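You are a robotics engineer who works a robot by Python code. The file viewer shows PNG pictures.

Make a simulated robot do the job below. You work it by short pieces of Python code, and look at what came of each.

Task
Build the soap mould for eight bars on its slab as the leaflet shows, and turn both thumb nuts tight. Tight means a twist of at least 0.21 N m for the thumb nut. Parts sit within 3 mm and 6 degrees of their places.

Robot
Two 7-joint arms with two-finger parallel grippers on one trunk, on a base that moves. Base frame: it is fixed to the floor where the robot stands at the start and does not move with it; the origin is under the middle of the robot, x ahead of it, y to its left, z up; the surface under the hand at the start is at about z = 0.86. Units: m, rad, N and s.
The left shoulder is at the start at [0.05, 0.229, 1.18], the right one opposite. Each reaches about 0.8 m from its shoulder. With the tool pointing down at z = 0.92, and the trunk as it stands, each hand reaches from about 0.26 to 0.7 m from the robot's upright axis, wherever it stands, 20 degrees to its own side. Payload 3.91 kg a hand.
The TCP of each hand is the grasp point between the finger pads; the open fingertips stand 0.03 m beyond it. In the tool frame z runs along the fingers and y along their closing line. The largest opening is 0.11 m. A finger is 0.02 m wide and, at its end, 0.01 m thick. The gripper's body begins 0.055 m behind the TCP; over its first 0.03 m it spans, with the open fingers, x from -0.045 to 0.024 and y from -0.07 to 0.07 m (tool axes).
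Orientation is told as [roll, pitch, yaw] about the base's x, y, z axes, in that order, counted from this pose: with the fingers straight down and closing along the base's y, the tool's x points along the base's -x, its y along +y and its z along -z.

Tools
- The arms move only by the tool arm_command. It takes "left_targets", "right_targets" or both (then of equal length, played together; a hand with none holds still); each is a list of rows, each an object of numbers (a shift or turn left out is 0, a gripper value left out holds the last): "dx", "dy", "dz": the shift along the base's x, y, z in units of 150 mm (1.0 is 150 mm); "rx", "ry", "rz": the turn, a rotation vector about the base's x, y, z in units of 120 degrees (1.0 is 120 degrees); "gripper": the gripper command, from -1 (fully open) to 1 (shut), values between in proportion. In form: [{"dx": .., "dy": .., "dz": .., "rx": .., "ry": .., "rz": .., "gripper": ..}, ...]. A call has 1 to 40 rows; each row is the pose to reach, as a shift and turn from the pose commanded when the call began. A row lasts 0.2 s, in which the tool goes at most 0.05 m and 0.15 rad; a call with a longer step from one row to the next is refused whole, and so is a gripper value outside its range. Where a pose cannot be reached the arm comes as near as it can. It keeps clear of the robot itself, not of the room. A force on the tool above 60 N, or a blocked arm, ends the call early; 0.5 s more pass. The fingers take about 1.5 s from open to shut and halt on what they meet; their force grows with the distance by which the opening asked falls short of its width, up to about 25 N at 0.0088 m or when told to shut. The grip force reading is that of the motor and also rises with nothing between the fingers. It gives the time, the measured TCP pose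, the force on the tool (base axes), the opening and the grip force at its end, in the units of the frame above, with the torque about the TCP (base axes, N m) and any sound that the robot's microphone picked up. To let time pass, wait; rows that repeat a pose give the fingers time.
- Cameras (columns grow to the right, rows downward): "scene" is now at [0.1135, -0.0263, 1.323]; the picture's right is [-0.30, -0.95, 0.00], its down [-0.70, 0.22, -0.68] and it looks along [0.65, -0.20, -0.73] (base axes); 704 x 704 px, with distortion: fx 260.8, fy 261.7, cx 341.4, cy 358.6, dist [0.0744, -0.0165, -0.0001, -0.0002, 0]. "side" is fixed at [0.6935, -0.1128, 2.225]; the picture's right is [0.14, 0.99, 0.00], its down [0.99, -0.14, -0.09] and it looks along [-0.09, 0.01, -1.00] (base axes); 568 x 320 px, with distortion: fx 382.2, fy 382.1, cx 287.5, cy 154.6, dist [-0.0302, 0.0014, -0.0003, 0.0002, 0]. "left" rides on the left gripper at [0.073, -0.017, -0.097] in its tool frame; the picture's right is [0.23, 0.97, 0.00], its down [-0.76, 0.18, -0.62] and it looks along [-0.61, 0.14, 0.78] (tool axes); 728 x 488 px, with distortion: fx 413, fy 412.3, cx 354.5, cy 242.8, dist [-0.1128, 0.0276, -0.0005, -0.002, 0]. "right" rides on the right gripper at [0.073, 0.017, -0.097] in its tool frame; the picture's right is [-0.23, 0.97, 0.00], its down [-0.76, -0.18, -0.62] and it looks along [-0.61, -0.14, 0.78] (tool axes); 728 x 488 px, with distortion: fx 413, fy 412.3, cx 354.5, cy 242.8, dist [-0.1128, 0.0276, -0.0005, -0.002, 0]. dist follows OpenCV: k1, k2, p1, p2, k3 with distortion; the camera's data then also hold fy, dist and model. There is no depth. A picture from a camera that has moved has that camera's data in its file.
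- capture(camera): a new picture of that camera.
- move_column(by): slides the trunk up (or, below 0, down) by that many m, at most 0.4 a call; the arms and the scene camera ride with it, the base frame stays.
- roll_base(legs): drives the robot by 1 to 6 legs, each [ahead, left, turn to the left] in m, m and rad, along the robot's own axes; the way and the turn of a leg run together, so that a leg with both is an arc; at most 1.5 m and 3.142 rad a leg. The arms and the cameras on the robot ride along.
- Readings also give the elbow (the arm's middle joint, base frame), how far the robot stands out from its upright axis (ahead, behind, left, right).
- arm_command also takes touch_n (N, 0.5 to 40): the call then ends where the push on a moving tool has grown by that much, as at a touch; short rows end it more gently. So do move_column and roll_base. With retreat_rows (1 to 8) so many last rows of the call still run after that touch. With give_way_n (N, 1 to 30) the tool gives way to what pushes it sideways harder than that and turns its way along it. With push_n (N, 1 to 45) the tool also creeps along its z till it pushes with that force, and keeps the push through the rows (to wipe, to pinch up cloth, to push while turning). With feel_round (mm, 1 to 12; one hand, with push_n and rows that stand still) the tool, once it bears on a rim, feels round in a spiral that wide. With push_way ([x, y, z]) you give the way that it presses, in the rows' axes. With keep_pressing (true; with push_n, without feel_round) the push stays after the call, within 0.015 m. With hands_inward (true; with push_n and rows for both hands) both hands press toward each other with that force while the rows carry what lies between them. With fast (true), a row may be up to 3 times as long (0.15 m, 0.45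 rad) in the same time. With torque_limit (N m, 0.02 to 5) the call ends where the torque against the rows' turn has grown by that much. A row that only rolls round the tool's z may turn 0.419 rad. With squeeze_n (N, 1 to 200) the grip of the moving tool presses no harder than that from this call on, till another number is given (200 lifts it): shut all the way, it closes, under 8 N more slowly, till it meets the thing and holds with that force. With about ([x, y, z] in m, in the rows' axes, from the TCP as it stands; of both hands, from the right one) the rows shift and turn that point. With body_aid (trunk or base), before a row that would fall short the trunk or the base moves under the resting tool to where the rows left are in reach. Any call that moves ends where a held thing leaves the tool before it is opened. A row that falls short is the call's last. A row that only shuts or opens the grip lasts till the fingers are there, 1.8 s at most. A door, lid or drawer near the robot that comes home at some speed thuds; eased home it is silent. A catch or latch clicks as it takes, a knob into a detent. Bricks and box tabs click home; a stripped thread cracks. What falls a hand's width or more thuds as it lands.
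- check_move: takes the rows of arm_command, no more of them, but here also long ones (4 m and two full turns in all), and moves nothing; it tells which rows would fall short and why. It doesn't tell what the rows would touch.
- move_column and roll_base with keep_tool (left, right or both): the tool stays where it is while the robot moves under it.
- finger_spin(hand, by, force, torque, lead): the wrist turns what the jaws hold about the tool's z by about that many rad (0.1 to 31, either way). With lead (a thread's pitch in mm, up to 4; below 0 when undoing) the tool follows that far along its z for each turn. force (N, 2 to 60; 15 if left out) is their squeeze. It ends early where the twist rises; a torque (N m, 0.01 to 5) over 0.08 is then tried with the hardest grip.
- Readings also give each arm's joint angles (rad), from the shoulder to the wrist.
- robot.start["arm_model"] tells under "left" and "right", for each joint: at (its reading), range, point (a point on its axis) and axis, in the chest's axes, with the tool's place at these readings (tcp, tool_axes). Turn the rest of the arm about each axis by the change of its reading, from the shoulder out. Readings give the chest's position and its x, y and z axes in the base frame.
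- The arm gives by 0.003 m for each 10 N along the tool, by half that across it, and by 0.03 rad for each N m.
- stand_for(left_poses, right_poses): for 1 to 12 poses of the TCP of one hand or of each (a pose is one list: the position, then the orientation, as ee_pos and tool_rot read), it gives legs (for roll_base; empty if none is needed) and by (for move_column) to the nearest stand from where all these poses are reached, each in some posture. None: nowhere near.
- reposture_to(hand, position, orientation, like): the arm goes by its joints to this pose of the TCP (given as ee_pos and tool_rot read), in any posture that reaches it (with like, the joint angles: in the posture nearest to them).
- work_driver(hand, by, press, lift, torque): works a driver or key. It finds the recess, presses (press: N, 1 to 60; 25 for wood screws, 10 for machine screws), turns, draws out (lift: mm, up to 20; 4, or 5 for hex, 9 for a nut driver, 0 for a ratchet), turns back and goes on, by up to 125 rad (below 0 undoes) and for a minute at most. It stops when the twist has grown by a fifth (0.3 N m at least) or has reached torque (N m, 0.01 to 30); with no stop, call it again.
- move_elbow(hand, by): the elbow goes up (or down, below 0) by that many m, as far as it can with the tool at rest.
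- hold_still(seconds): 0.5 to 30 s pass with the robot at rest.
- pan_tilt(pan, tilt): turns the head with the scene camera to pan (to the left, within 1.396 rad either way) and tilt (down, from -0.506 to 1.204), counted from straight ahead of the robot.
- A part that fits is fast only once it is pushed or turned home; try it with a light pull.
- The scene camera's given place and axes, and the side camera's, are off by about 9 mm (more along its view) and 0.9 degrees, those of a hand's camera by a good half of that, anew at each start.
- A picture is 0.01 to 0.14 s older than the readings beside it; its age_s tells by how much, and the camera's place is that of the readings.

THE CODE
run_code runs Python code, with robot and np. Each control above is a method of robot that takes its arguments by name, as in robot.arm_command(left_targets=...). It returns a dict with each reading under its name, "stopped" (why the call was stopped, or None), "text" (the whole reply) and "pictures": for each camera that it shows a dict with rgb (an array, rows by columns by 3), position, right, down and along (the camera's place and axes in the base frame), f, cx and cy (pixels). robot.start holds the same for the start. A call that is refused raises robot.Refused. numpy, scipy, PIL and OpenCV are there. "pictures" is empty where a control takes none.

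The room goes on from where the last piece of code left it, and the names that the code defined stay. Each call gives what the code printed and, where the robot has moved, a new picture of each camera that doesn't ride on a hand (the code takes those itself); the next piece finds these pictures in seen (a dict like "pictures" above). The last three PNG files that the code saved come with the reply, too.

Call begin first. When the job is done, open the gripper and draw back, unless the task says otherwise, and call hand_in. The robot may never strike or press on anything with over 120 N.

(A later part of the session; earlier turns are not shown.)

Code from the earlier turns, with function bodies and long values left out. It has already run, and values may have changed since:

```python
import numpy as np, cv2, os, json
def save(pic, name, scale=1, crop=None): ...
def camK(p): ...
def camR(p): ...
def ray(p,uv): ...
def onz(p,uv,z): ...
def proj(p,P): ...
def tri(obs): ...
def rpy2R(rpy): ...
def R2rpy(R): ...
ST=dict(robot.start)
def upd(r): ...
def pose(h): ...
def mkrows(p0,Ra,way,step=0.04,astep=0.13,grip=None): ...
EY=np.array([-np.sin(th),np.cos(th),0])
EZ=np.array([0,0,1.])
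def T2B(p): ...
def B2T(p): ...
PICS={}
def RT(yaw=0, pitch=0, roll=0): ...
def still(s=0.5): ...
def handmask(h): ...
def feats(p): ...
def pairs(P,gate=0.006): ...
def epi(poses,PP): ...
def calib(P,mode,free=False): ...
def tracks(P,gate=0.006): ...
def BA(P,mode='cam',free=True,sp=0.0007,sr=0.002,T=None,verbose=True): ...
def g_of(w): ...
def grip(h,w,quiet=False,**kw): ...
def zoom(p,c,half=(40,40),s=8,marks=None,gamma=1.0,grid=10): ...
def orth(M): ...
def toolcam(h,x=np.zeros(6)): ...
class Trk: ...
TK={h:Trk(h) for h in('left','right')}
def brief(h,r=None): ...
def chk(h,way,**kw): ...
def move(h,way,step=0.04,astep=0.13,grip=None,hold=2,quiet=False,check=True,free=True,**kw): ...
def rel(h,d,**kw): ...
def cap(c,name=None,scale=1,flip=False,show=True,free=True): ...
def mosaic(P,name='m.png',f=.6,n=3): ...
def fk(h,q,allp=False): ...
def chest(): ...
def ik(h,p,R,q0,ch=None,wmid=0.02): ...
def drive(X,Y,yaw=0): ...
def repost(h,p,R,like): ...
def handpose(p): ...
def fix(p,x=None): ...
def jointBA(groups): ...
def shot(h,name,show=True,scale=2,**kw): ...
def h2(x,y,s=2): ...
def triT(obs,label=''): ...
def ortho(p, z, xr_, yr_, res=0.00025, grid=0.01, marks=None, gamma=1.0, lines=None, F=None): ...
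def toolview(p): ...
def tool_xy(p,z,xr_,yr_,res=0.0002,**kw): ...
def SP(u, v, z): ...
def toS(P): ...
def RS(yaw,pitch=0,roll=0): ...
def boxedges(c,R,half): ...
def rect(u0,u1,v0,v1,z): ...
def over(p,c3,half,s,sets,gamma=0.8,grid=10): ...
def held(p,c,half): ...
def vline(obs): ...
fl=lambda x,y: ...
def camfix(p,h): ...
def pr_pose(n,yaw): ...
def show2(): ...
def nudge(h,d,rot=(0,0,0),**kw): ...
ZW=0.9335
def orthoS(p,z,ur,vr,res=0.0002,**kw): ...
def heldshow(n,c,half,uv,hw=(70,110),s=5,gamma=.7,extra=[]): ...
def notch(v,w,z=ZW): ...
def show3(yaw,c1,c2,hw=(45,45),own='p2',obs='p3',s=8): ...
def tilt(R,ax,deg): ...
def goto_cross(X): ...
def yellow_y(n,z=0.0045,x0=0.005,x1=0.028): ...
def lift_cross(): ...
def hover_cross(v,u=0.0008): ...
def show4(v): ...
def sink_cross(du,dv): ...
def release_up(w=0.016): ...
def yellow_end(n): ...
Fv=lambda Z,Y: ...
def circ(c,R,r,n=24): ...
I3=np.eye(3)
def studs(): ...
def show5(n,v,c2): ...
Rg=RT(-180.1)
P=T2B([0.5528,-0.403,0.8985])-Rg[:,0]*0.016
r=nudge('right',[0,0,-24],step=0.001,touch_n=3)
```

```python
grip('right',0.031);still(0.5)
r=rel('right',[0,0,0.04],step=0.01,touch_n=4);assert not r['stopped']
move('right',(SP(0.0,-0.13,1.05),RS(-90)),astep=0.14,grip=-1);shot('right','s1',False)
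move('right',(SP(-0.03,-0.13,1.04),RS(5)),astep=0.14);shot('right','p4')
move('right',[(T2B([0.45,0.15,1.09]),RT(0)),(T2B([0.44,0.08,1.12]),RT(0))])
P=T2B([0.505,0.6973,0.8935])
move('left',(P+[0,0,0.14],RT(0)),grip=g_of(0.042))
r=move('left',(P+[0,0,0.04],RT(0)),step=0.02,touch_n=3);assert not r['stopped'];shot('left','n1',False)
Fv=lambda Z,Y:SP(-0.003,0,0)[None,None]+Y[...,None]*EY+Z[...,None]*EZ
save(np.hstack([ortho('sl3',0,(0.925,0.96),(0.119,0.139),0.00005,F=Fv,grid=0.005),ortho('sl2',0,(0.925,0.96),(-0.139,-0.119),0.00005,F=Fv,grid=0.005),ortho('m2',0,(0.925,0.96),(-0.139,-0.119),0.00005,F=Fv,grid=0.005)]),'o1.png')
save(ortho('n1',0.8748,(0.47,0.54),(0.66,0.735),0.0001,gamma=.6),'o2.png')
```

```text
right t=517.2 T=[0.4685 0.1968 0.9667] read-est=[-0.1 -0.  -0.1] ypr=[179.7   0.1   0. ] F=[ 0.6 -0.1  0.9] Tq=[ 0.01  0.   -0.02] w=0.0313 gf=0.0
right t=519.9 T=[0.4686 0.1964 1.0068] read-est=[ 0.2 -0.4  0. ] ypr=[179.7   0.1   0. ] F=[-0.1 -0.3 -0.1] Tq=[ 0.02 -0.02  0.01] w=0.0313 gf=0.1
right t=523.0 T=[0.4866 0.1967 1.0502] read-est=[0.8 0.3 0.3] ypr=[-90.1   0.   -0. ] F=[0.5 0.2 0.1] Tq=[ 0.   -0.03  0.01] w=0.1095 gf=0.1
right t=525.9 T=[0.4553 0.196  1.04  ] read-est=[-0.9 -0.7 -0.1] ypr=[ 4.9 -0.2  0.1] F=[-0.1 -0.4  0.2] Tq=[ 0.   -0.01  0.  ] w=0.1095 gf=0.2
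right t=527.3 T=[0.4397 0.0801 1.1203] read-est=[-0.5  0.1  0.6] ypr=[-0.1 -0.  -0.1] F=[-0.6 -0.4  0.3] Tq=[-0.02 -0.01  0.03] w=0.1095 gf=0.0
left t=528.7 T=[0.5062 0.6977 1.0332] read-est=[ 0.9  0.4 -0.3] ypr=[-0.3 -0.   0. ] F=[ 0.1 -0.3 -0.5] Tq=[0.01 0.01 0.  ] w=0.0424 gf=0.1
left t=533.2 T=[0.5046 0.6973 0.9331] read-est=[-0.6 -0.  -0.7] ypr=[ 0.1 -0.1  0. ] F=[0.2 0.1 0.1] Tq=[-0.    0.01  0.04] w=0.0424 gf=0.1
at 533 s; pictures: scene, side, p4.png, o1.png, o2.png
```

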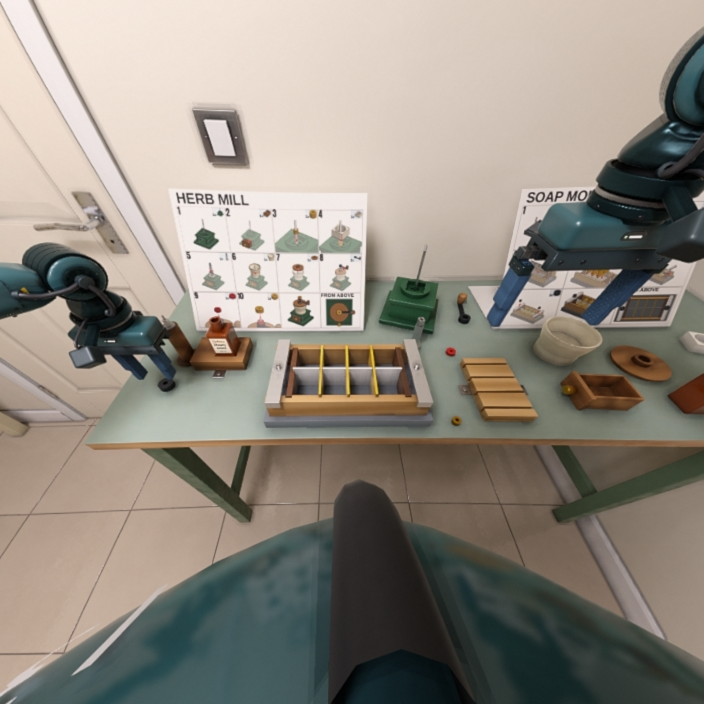

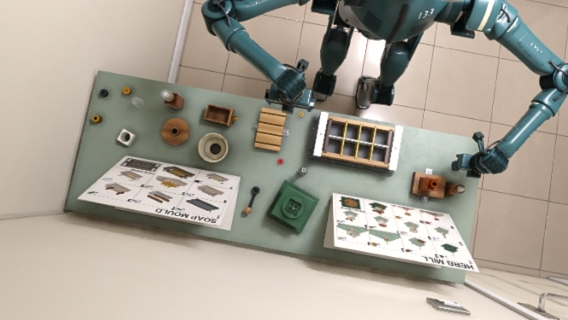

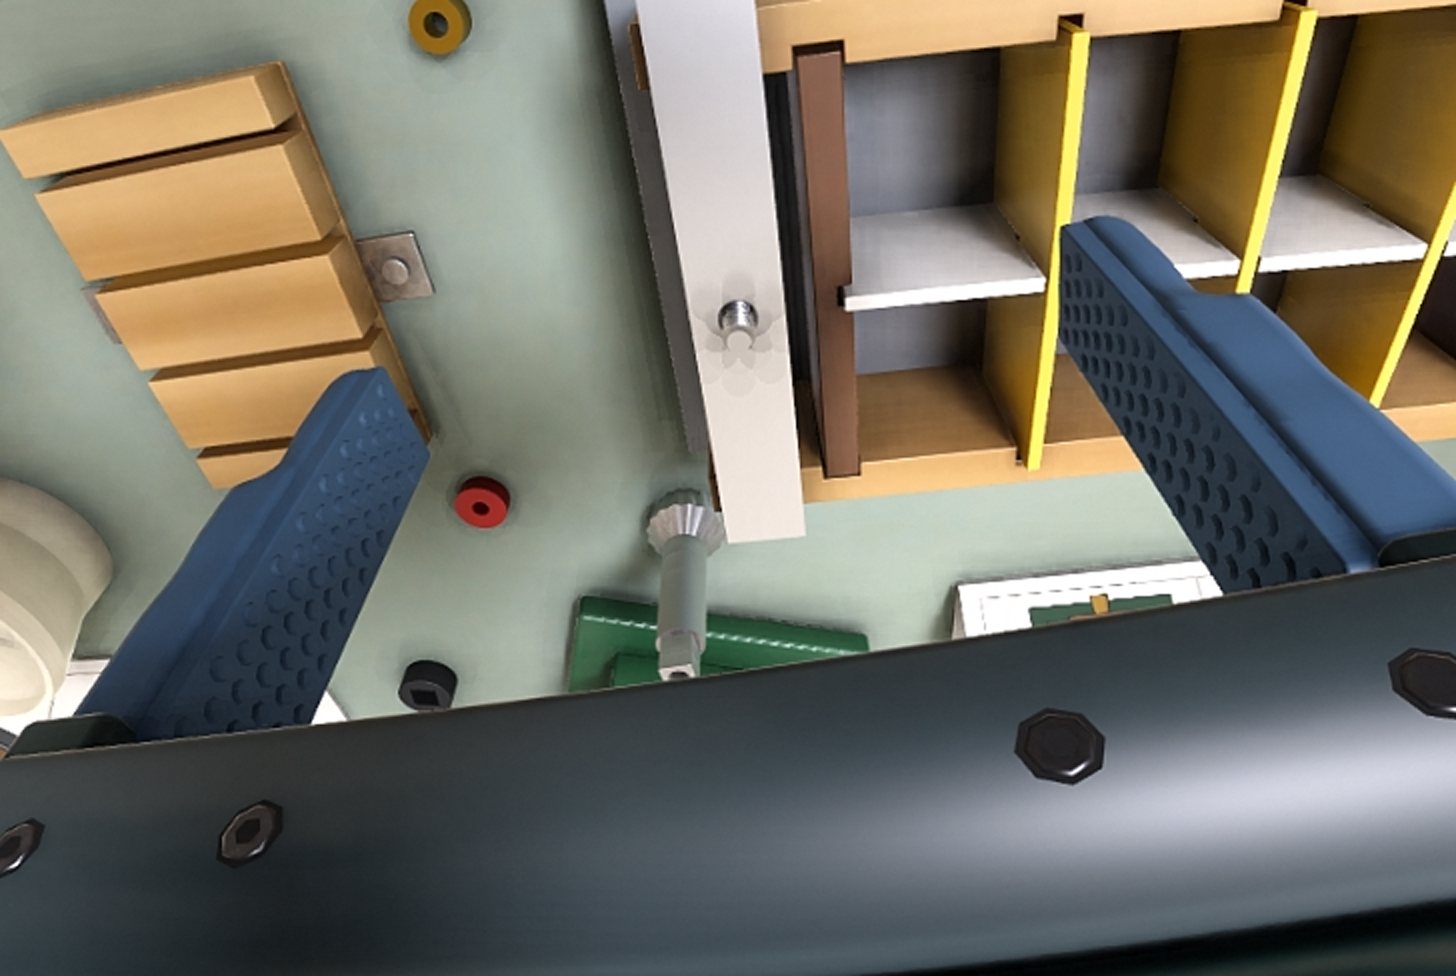

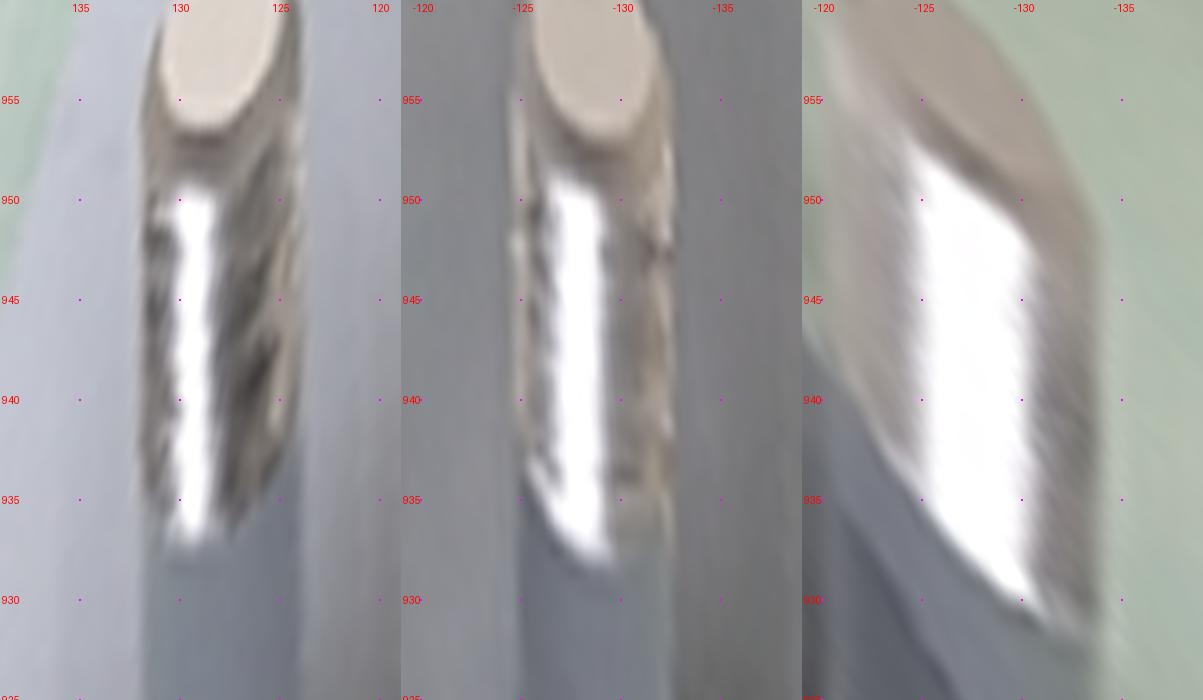

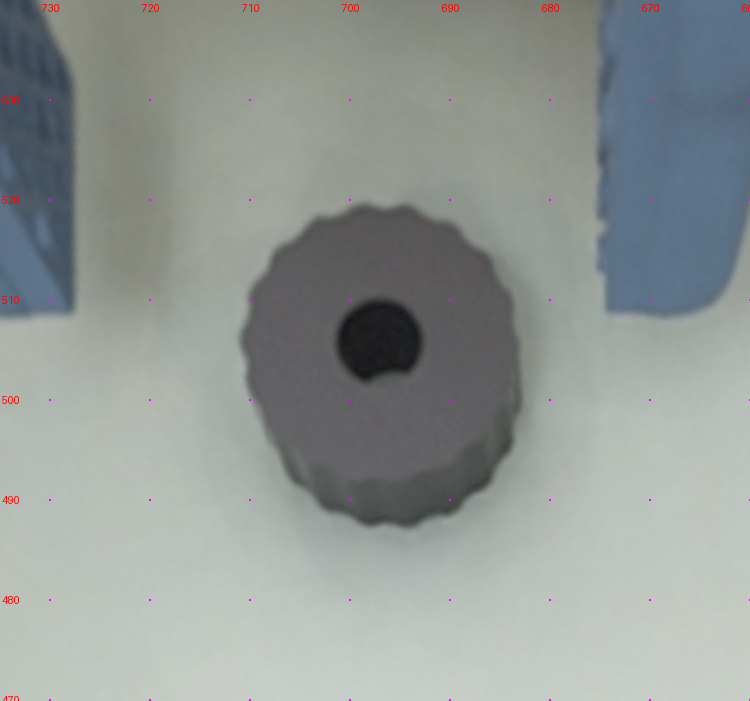

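```python
P=T2B([0.5054,0.6971,0.8935])
r=move('left',(P,RT(0)),step=0.01,touch_n=3);assert not r['stopped']
shot('left','n2',False);print(B2T(PICS['n2']['P']))
grip('left',0.0);still(0.5);shot('left','n3',False,free=False)
rel('left',[-0.005,0,0.03],step=0.007);shot('left','n4',False)
save(np.hstack([tool_xy(n,0.0188,(-0.03,0.03),(-0.022,0.022),0.0001,gamma=.6) for n in('n2','n3','n4')]),'o.png')
```

```text
left t=535.3 T=[0.5053 0.697  0.8936] read-est=[-0.4 -0.4  0.4] ypr=[ 0.  -0.1  0. ] F=[ 1.   0.4 -0.2] Tq=[0.01 0.   0.01] w=0.0424 gf=0.0
[0.5051 0.6965 0.8937]
left t=536.1 T=[0.5052 0.6968 0.8936] read-est=[-0.4 -0.2  0.4] ypr=[ 0.1 -0.1 -0. ] F=[-0.4  0.3  0.7] Tq=[-0.01 -0.04  0.01] w=0.0264 gf=25.0
left t=538.1 T=[0.5002 0.6968 0.9237] read-est=[-0.   0.1  0.7] ypr=[ 0.1 -0.1 -0. ] F=[ 0.1  0.4 -0.5] Tq=[ 0.   -0.01 -0.01] w=0.0264 gf=25.3
at 538 s; pictures: scene, side, o.png
```

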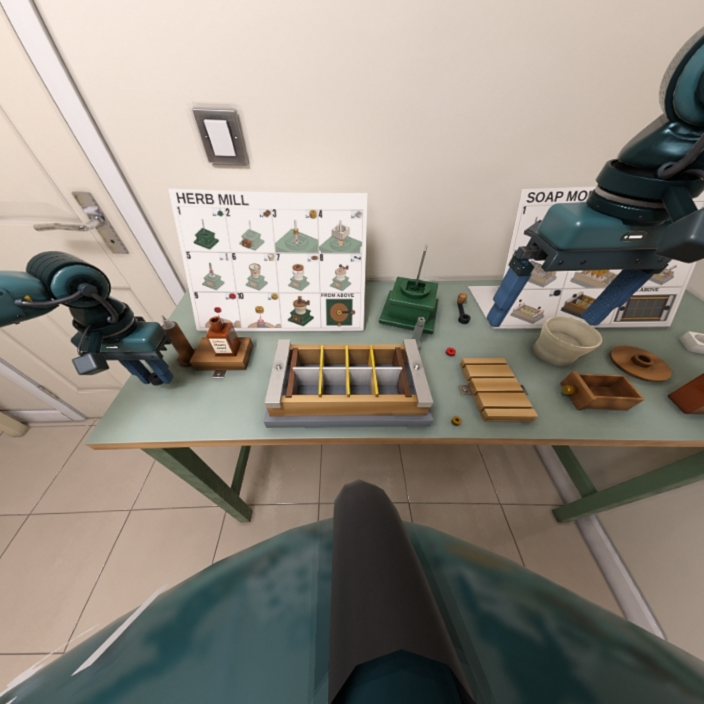

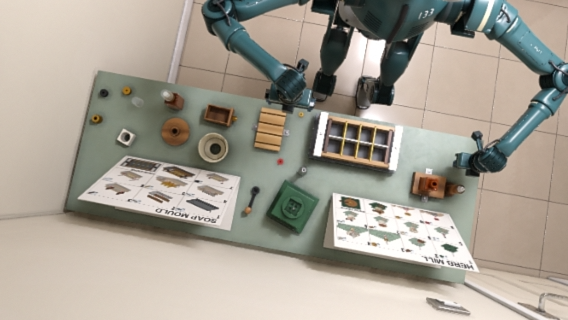

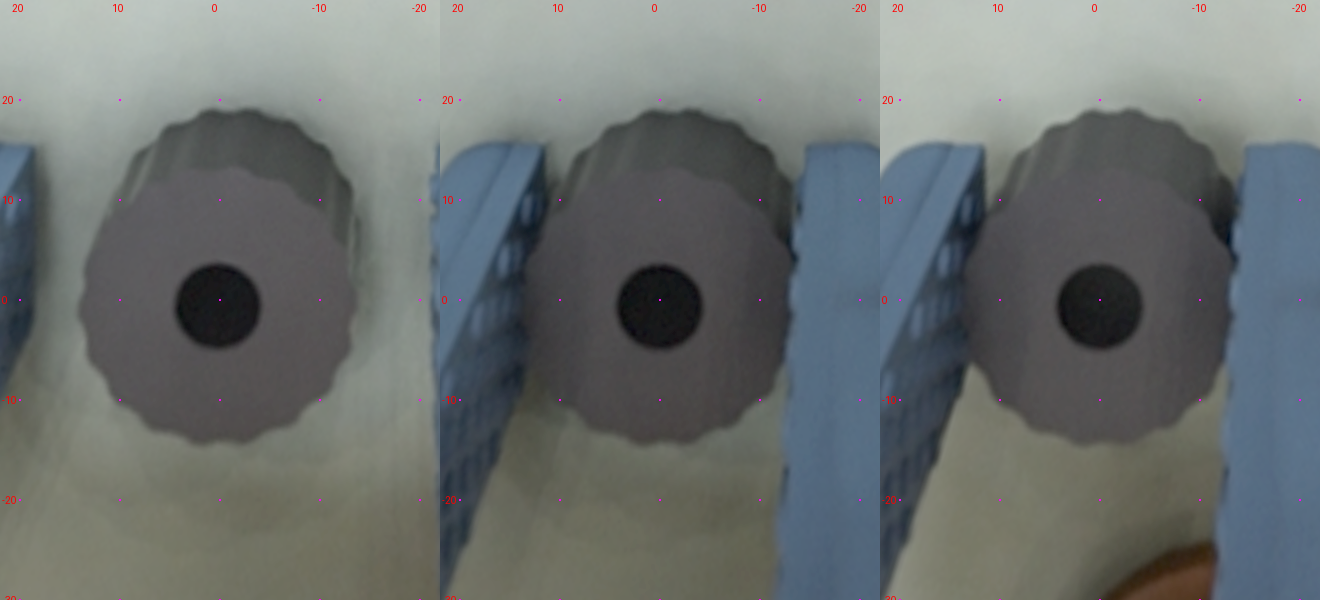

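```python
NUT=np.array([-0.0006,0.0,0.0335])
def nutpose(v,z,R,du=0,dv=0): return (SP(du,v+dv,z)-R@NUT,R)
move('left',(T2B([0.48,0.68,1.06]),RT(0)),step=0.03)
Rn=RS(90)
move('left',nutpose(0.129,1.02,Rn),astep=0.12)
move('left',nutpose(0.129,0.995,Rn),step=0.01);shot('left','q1',False)
move('left',nutpose(0.129,0.975,Rn),step=0.01);shot('left','q2',False)
r=move('left',nutpose(0.129,0.956,Rn),step=0.005,touch_n=3);shot('left','q3',False)
def nutover(p):
    return circ(p['P']+p['R']@NUT,p['R'],0.0138,40)+circ(p['P']+p['R']@(NUT-[0,0,0.0147]),p['R'],0.0042,12)
def bar(v): return circ(SP(0,v,0.9425),I3,0.005,12)+rect(-0.076,0.076,v-0.012,v+0.012,0.9425)
for n in('q1','q2','q3'): print(n,(toS(PICS[n]['P']+PICS[n]['R']@NUT)*1000).round(2))
save(np.hstack([over(n,SP(0,0.129,0.95),(30,45),8,[(studs()+bar(0.129),(0,255,0)),(nutover(PICS[n]),(255,0,0))]) for n in('q1','q2','q3')]),'o.png')
```

```text
left t=539.7 T=[0.4801 0.6803 1.0601] read-est=[0.2 1.  0.4] ypr=[ 0.1  0.1 -0. ] F=[ 0.3  0.2 -0.7] Tq=[-0.01 -0.01  0.05] w=0.0264 gf=24.8
left t=543.2 T=[0.4866 0.4542 1.0534] read-est=[-0.1 -0.4 -0. ] ypr=[89.5 -0.1 -0.1] F=[-0.1 -0.7 -0.6] Tq=[ 0.02 -0.02 -0.02] w=0.0264 gf=25.3
left t=544.2 T=[0.4873 0.4551 1.0285] read-est=[1.  0.6 0.1] ypr=[89.9 -0.   0. ] F=[ 0.7 -0.8 -0.1] Tq=[-0.03 -0.01  0.04] w=0.0264 gf=24.9
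left t=545.4 T=[0.4864 0.4549 1.0088] read-est=[-0.9  0.4  1.1] ypr=[89.9 -0.  -0. ] F=[ 0.5 -0.   0. ] Tq=[-0.    0.01  0.01] w=0.0264 gf=25.0
left t=546.8 T=[0.4868 0.4548 0.9895] read-est=[0.9 0.2 0.1] ypr=[89.9 -0.   0. ] F=[ 0.2 -0.  -0.2] Tq=[ 0.02 -0.02  0.02] w=0.0264 gf=24.9
q1 [  1.   129.38 995.16]
q2 [ -1.19 129.13 975.91]
q3 [  0.18 129.31 956.01]
at 547 s; pictures: scene, side, o.png
```

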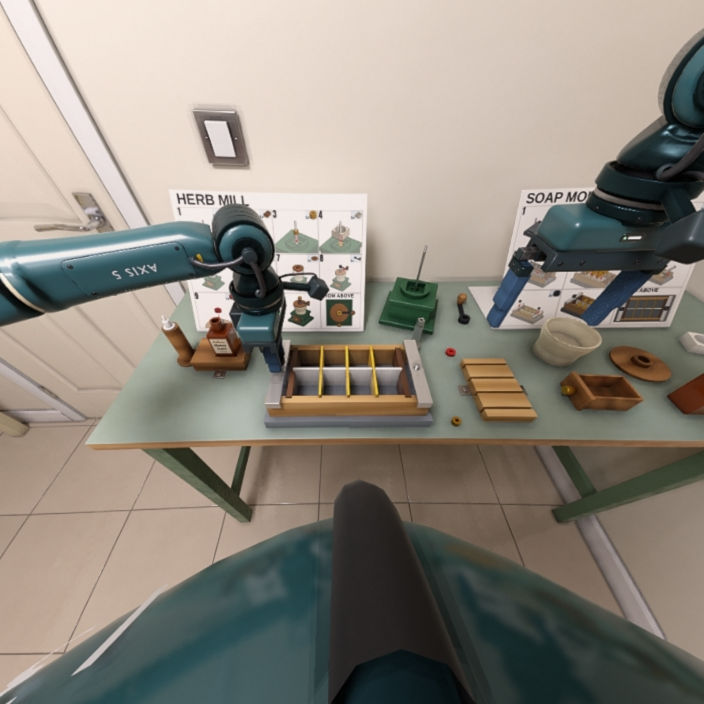

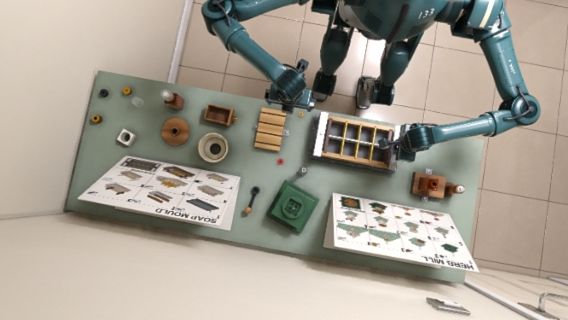

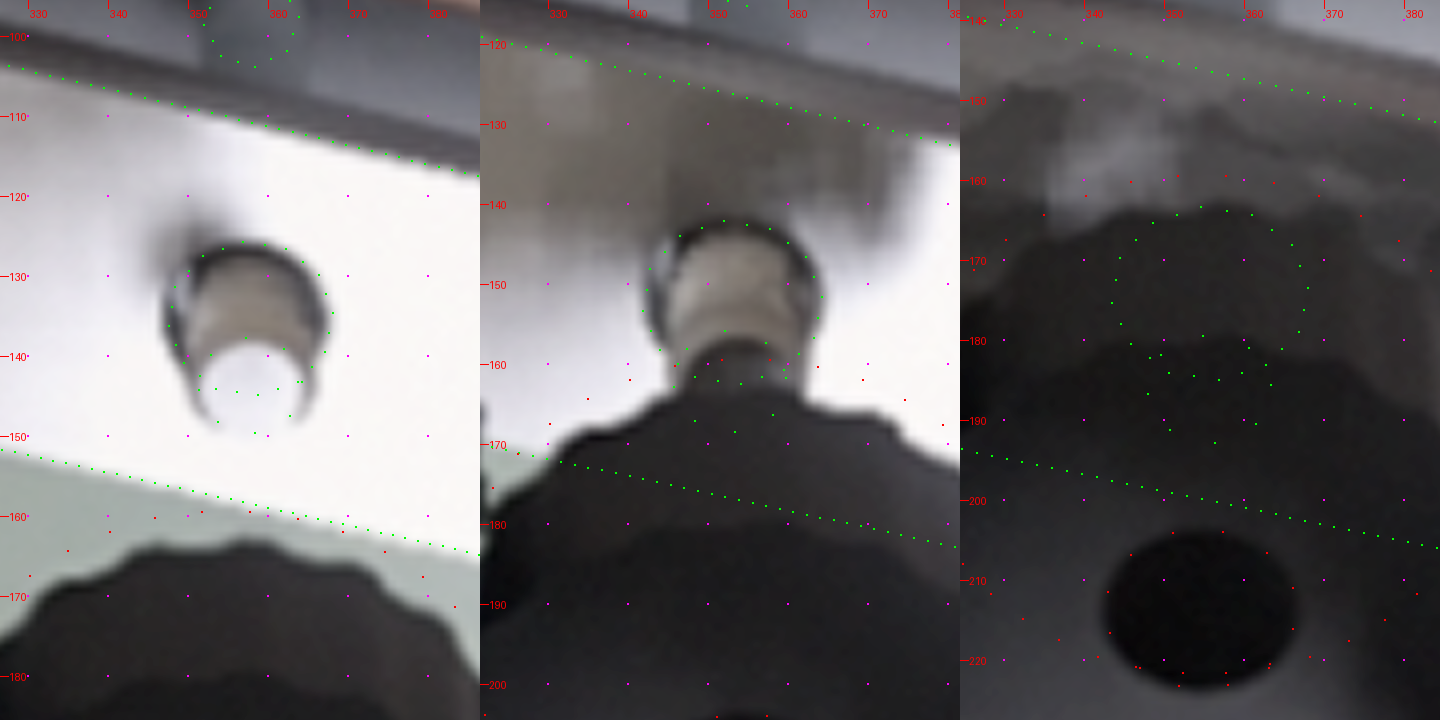

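```python
r=still(1.0)
print(r['text'] if isinstance(r,dict) else r)
```

```text
clock: 547.8
left_ee_pos: [0.6071, 0.2769, 0.9899]
left_tool_rot: [0.0, -0.001, 1.248]
left_wrist_force: [-0.3, 0.4, -0.6]
left_mean force: [0.05, 0.17, -0.33]
left_torque: [0.01, 0.0, 0.01]
left_width: 0.0264
left_gripper_force: 24.8
left_joint angles: [1.443, 0.599, -1.48, 1.796, -1.67, 1.611, -0.379]
left_elbow: [0.5717, 0.5781, 1.169]
right_ee_pos: [0.4422, -0.0635, 1.1225]
right_tool_rot: [-0.004, -0.001, -0.327]
right_wrist_force: [-0.7, 1.4, 0.2]
right_mean force: [-0.31, 0.1, -0.1]
right_torque: [-0.02, -0.01, 0.0]
right_width: 0.1095
right_gripper_force: 0.1
right_joint angles: [1.698, 1.04, -1.354, 1.984, -1.377, 1.843, -2.162]
right_elbow: [0.2029, -0.2257, 1.2281]
trunk travel left (down, up): [-0.423, 0.08]
robot x, y, heading: [0.1463, 0.3081, -0.328]
stands out: [0.501, 0.295, 0.448, 0.552]
chest position: [0.1476, 0.3097, 1.2011]
chest axes: [[0.9474, -0.3201, 0.0], [0.3201, 0.9474, 0.0], [0.0, 0.0, 1.0]]
head pan, tilt: [-0.002, 0.85]
at 548 s; pictures: scene, side
```

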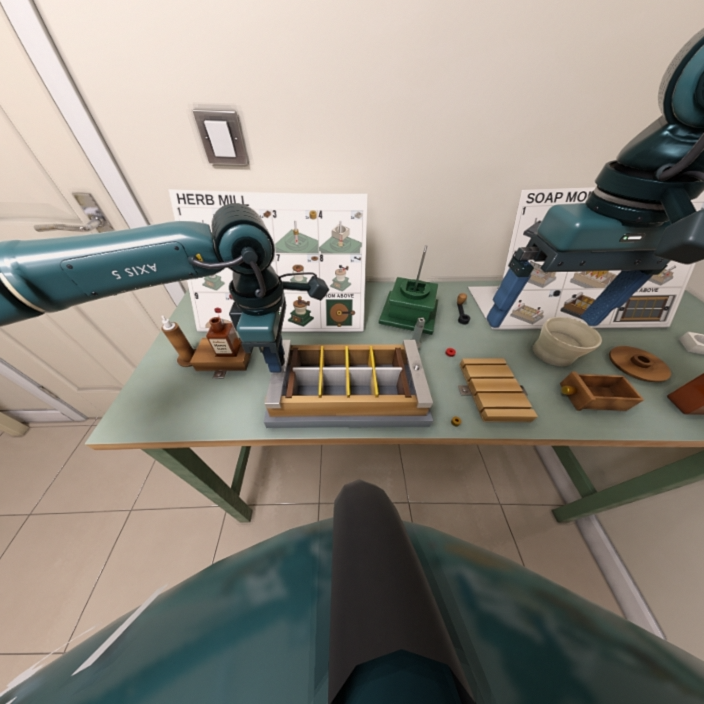

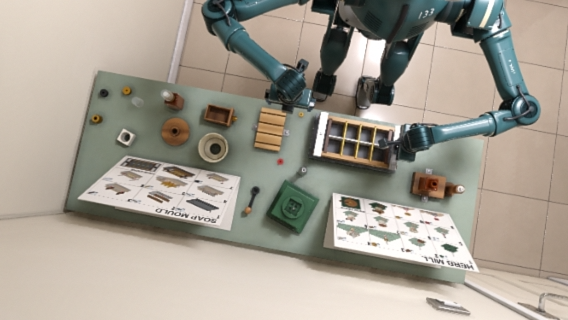

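```python
p=shot('left','n0')
print(B2T(TK['left'].p), toS(TK['left'].p+TK['left'].R@NUT))
```

```text
[0.4867 0.4549 0.9895] [0.0001 0.1291 0.956 ]
at 548 s; pictures: n0.png
```

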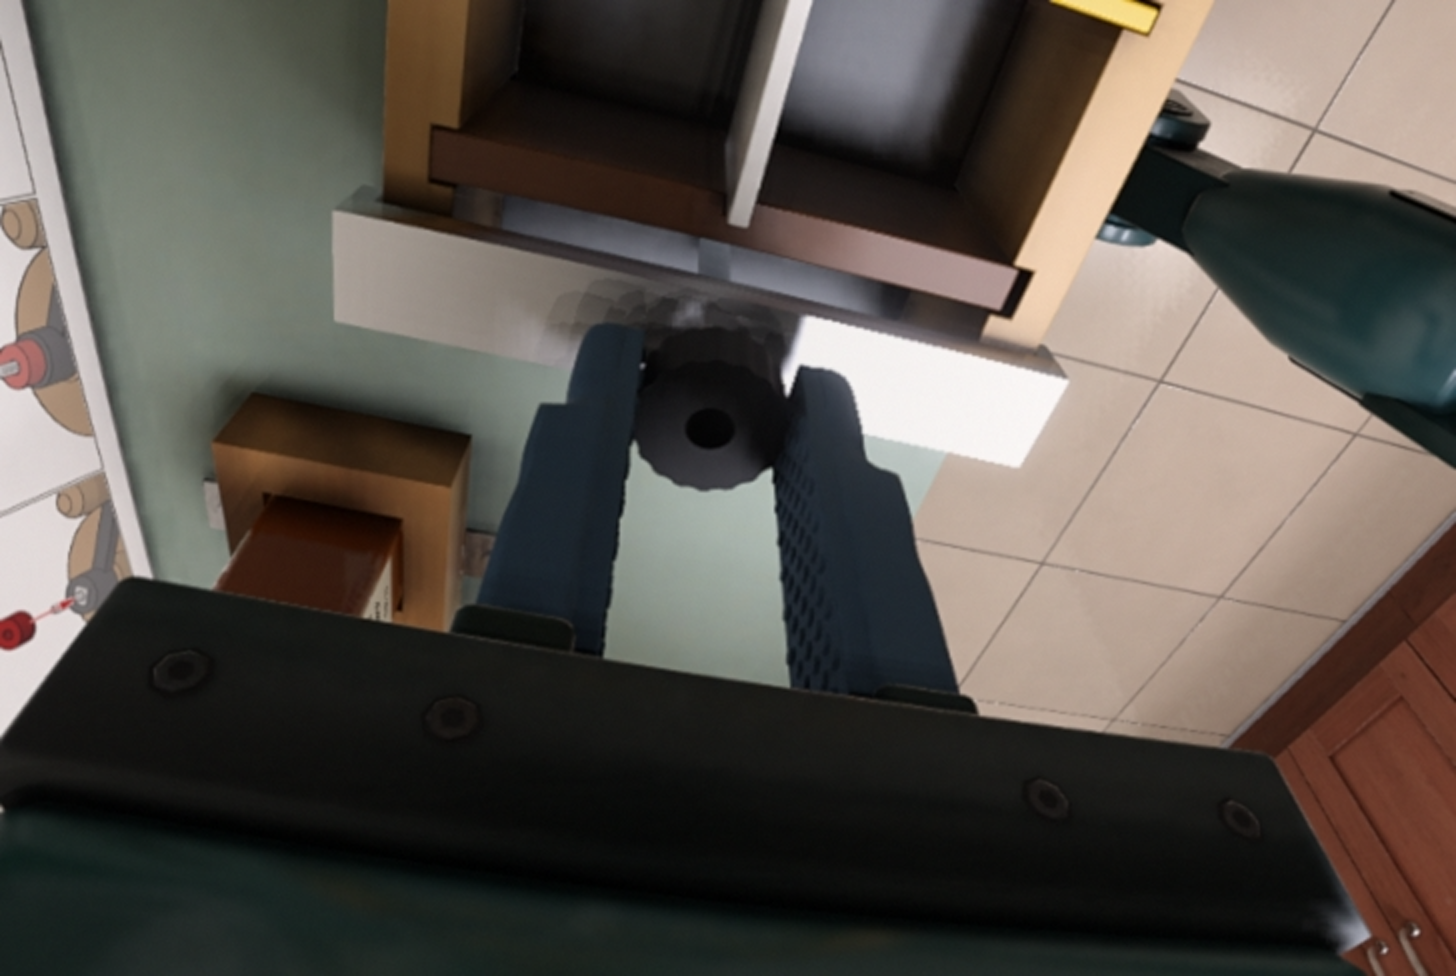

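```python
r=nudge('left',[0,0.2,-9],step=0.0007,touch_n=3)
print(r['text'])
r=still(1.0); TK['left'].reset(); brief('left',r); print(ST['left_mean force'])
print(toS(TK['left'].p+TK['left'].R@NUT))
p=shot('left','n1')
```

```text
left t=551.0 T=[0.4867 0.4551 0.9805] read-est=[-0.4 -0.4 -0.4] ypr=[89.9 -0.  -0. ] F=[ 0.1 -0.2  2.8] Tq=[-0.01  0.04  0.  ] w=0.0264 gf=25.1
clock: 551.0
left_ee_pos: [0.6054, 0.2769, 0.9801]
left_tool_rot: [0.0, -0.001, 1.248]
left_wrist_force: [0.0, -0.2, 2.8]
left_mean force: [-0.36, -0.36, 2.77]
left_torque: [0.0, 0.04, 0.0]
left_width: 0.0264
left_gripper_force: 25.1
left_joint angles: [1.429, 0.597, -1.489, 1.792, -1.684, 1.599, -0.379]
left_elbow: [0.5704, 0.5718, 1.164]
right_ee_pos: [0.4421, -0.0634, 1.1225]
right_tool_rot: [-0.004, -0.001, -0.327]
right_wrist_force: [-0.2, 0.2, 0.4]
right_mean force: [-0.24, -0.26, 0.11]
right_torque: [0.02, 0.04, 0.0]
right_width: 0.1095
right_gripper_force: 0.0
right_joint angles: [1.698, 1.04, -1.354, 1.984, -1.377, 1.843, -2.162]
right_elbow: [0.2029, -0.2257, 1.2281]
left joints allow a turn about the tool's z of: [2.618, -3.316]
trunk travel left (down, up): [-0.423, 0.08]
robot x, y, heading: [0.1463, 0.3081, -0.328]
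stands out: [0.501, 0.295, 0.447, 0.552]
chest position: [0.1474, 0.3097, 1.2011]
chest axes: [[0.9474, -0.3201, 0.0002], [0.3201, 0.9474, 0.0], [-0.0002, 0.0, 1.0]]
head pan, tilt: [-0.002, 0.85]
left t=552.0 T=[0.4863 0.4547 0.9801] read-est=[0. 0. 0.] ypr=[90.  -0.1 -0. ] F=[-0.2  1.   1.8] Tq=[-0.03  0.04  0.  ] w=0.0264 gf=25.0
[0.05, 0.28, 2.81]
[-0.0004  0.1289  0.9466]
at 552 s; pictures: scene, side, n1.png
```

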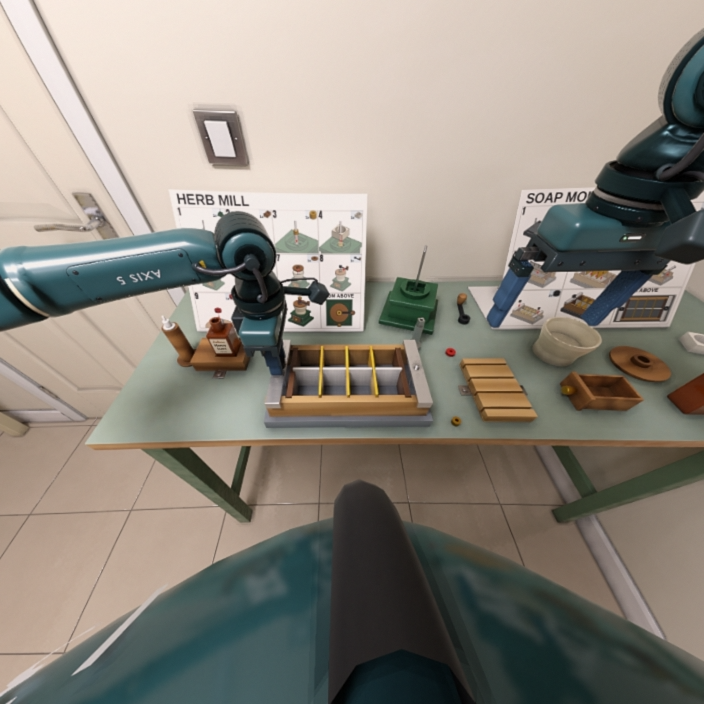

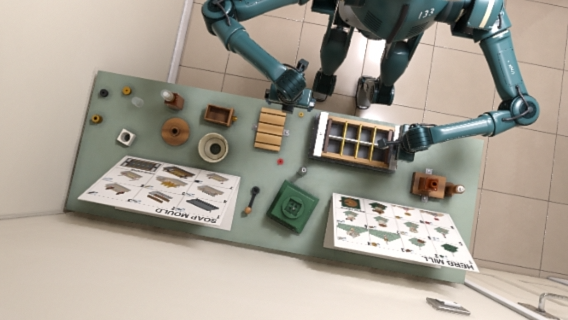

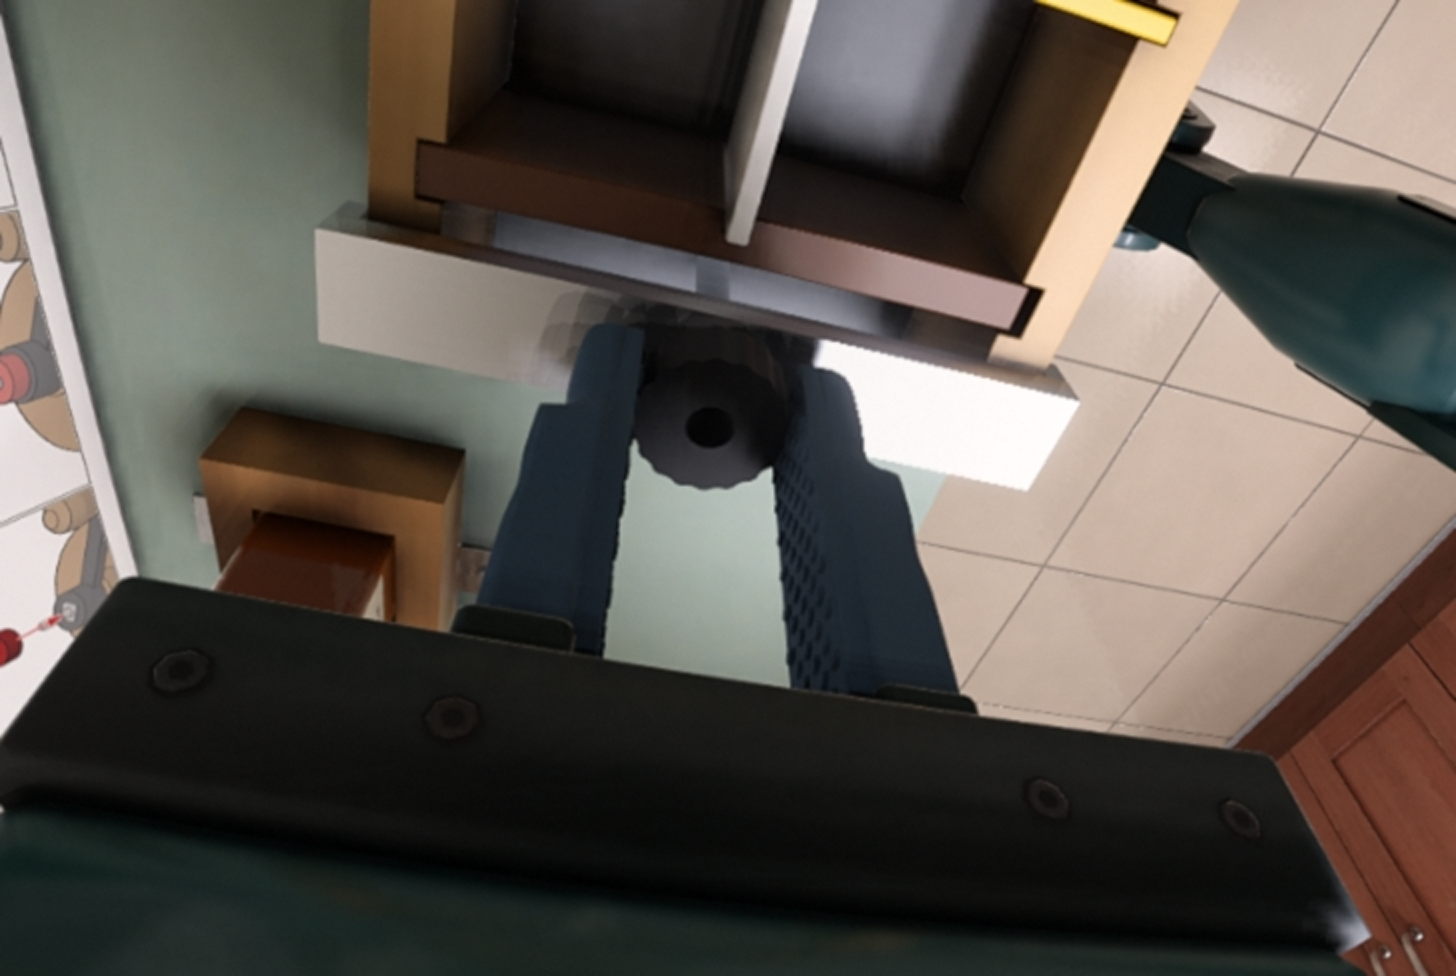

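```python
t=TK['left']
p0=t.p.copy()
rows=[dict(rz=-np.radians(a)/np.radians(120)) for a in np.arange(8,113,8)]
rows+= [dict(rows[-1])]*2
print(robot.check_move(left_targets=rows)['text'])
r=upd(robot.arm_command(left_targets=rows,push_n=4,torque_limit=0.15))
print(r['text'])
r=still(1.0); t.reset(); brief('left',r); print(ST['left_mean force'])
print(toS(t.p+t.R@NUT))
p=shot('left','n2')
```

```text
every row is in reach
clock: 555.5
left_ee_pos: [0.6054, 0.2772, 0.9797]
left_tool_rot: [0.0, 0.002, -0.71]
left_wrist_force: [-0.5, 1.3, 4.7]
left_mean force: [-0.28, 0.54, 3.79]
left_torque: [0.03, 0.03, 0.04]
left_width: 0.0264
left_gripper_force: 25.0
left_joint angles: [1.463, 0.599, -1.531, 1.791, -1.66, 1.573, -2.335]
left_elbow: [0.5717, 0.5733, 1.172]
right_ee_pos: [0.4419, -0.0638, 1.1217]
right_tool_rot: [-0.004, -0.001, -0.327]
right_wrist_force: [0.0, 0.5, -0.1]
right_mean force: [-0.04, -0.24, -0.02]
right_torque: [-0.01, 0.02, 0.0]
right_width: 0.1095
right_gripper_force: 0.0
right_joint angles: [1.698, 1.04, -1.354, 1.984, -1.377, 1.843, -2.162]
right_elbow: [0.2029, -0.2257, 1.2281]
left joints allow a turn about the tool's z of: [0.524, -5.411]
trunk travel left (down, up): [-0.423, 0.08]
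robot x, y, heading: [0.1463, 0.3081, -0.328]
stands out: [0.493, 0.295, 0.446, 0.552]
chest position: [0.1473, 0.3098, 1.2011]
chest axes: [[0.9474, -0.3201, 0.0003], [0.3201, 0.9474, 0.0], [-0.0003, 0.0001, 1.0]]
head pan, tilt: [-0.002, 0.85]
left t=556.5 T=[0.4862 0.455  0.9797] read-est=[0. 0. 0.] ypr=[-22.2   0.1   0. ] F=[-0.6 -0.1  5.2] Tq=[-0.02 -0.03  0.02] w=0.0264 gf=25.1
[0.01, 0.42, 4.95]
[-0.      0.1284  0.9462]
at 557 s; pictures: scene, side, n2.png
```

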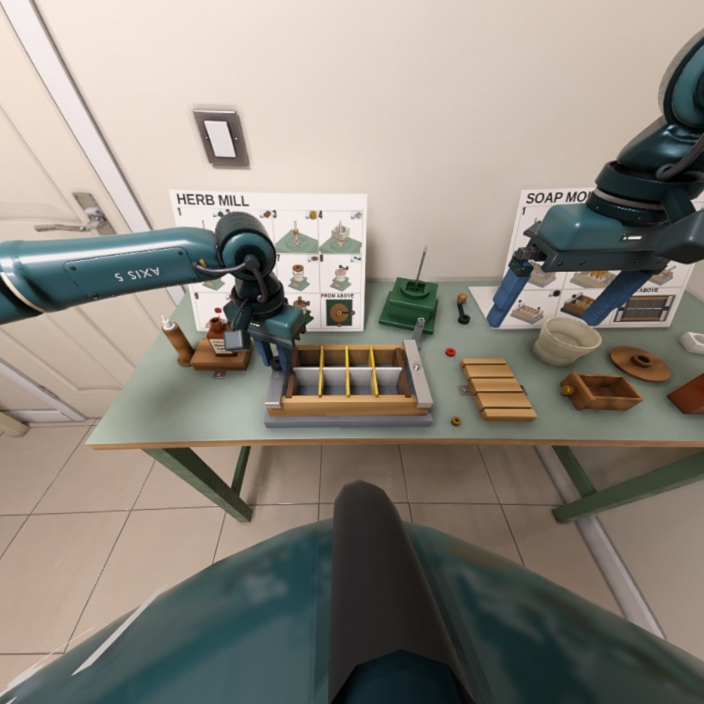

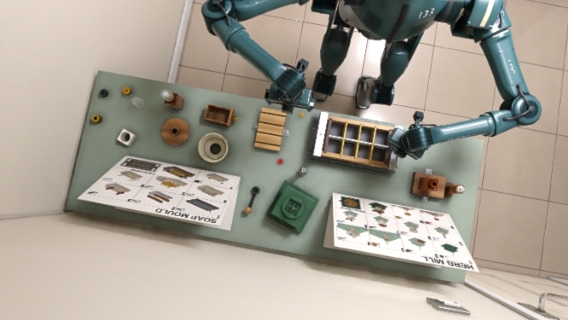

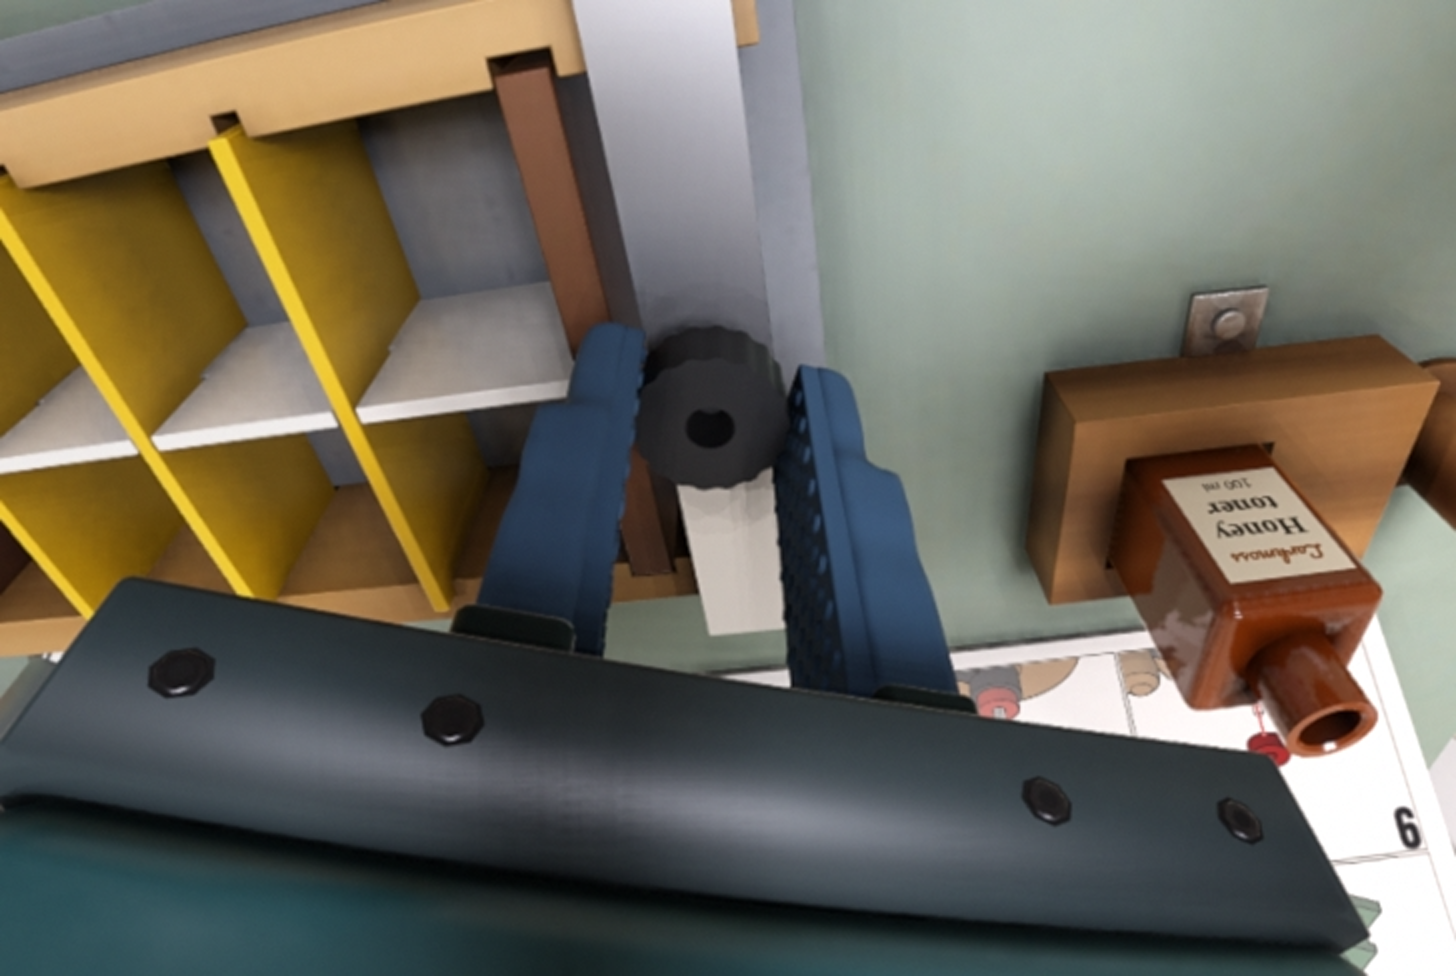

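```python
t=TK['left']
grip('left',0.038)
t.reset()
z=t.p[2]
tgt=SP(0.0,0.1291,z+0.0005)
move('left',(tgt,RS(135)),astep=0.14)
p=shot('left','n3')
r=upd(robot.finger_spin(hand='left',by=6.3,lead=1.25,force=12))
print(r['text'])
t.reset(); brief('left',r)
p=shot('left','n4')
```

```text
left t=557.5 T=[0.4863 0.455  0.9801] read-est=[-0.2 -0.1 -0.4] ypr=[-22.2   0.1  -0. ] F=[ 0.1 -0.2  0.5] Tq=[-0.01 -0.   -0.03] w=0.0378 gf=0.1
left t=562.0 T=[0.4879 0.4553 0.9804] read-est=[ 0.7 -0.1  0.1] ypr=[135.1  -0.1   0.2] F=[0.7 0.2 0.6] Tq=[ 0.02 -0.   -0.04] w=0.0378 gf=0.1
clock: 588.6
left_ee_pos: [0.6058, 0.2765, 0.9789]
left_tool_rot: [-0.002, -0.013, 2.004]
left_wrist_force: [0.6, 0.0, 0.2]
left_mean force: [0.11, -0.24, 0.1]
left_torque: [0.0, -0.02, 0.04]
left_width: 0.0418
left_gripper_force: 0.1
left_joint angles: [1.319, 0.578, -1.353, 1.785, -1.758, 1.703, 0.363]
left_elbow: [0.5653, 0.5701, 1.1389]
right_ee_pos: [0.4422, -0.0638, 1.1215]
right_tool_rot: [-0.004, -0.001, -0.327]
right_wrist_force: [0.0, -0.1, -1.3]
right_mean force: [-0.02, -0.03, 0.09]
right_torque: [0.03, 0.03, 0.03]
right_width: 0.1095
right_gripper_force: 0.1
right_joint angles: [1.7, 1.038, -1.353, 1.983, -1.374, 1.847, -2.162]
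right_elbow: [0.2054, -0.2231, 1.2268]
trunk travel left (down, up): [-0.42, 0.083]
robot x, y, heading: [0.1463, 0.3081, -0.328]
stands out: [0.535, 0.295, 0.446, 0.552]
chest position: [0.1473, 0.3088, 1.1995]
chest axes: [[0.9474, -0.3201, 0.0], [0.3201, 0.9474, 0.0], [0.0, 0.0, 1.0]]
head pan, tilt: [-0.002, 0.85]
fingers rolled: 6.301
strokes: 4
left t=588.6 T=[0.4868 0.4544 0.9789] read-est=[0. 0. 0.] ypr=[133.3  -0.7  -0.1] F=[0.6 0.2 0.2] Tq=[ 0.01 -0.02  0.04] w=0.0418 gf=0.1
at 589 s; pictures: scene, side, n3.png, n4.png
```

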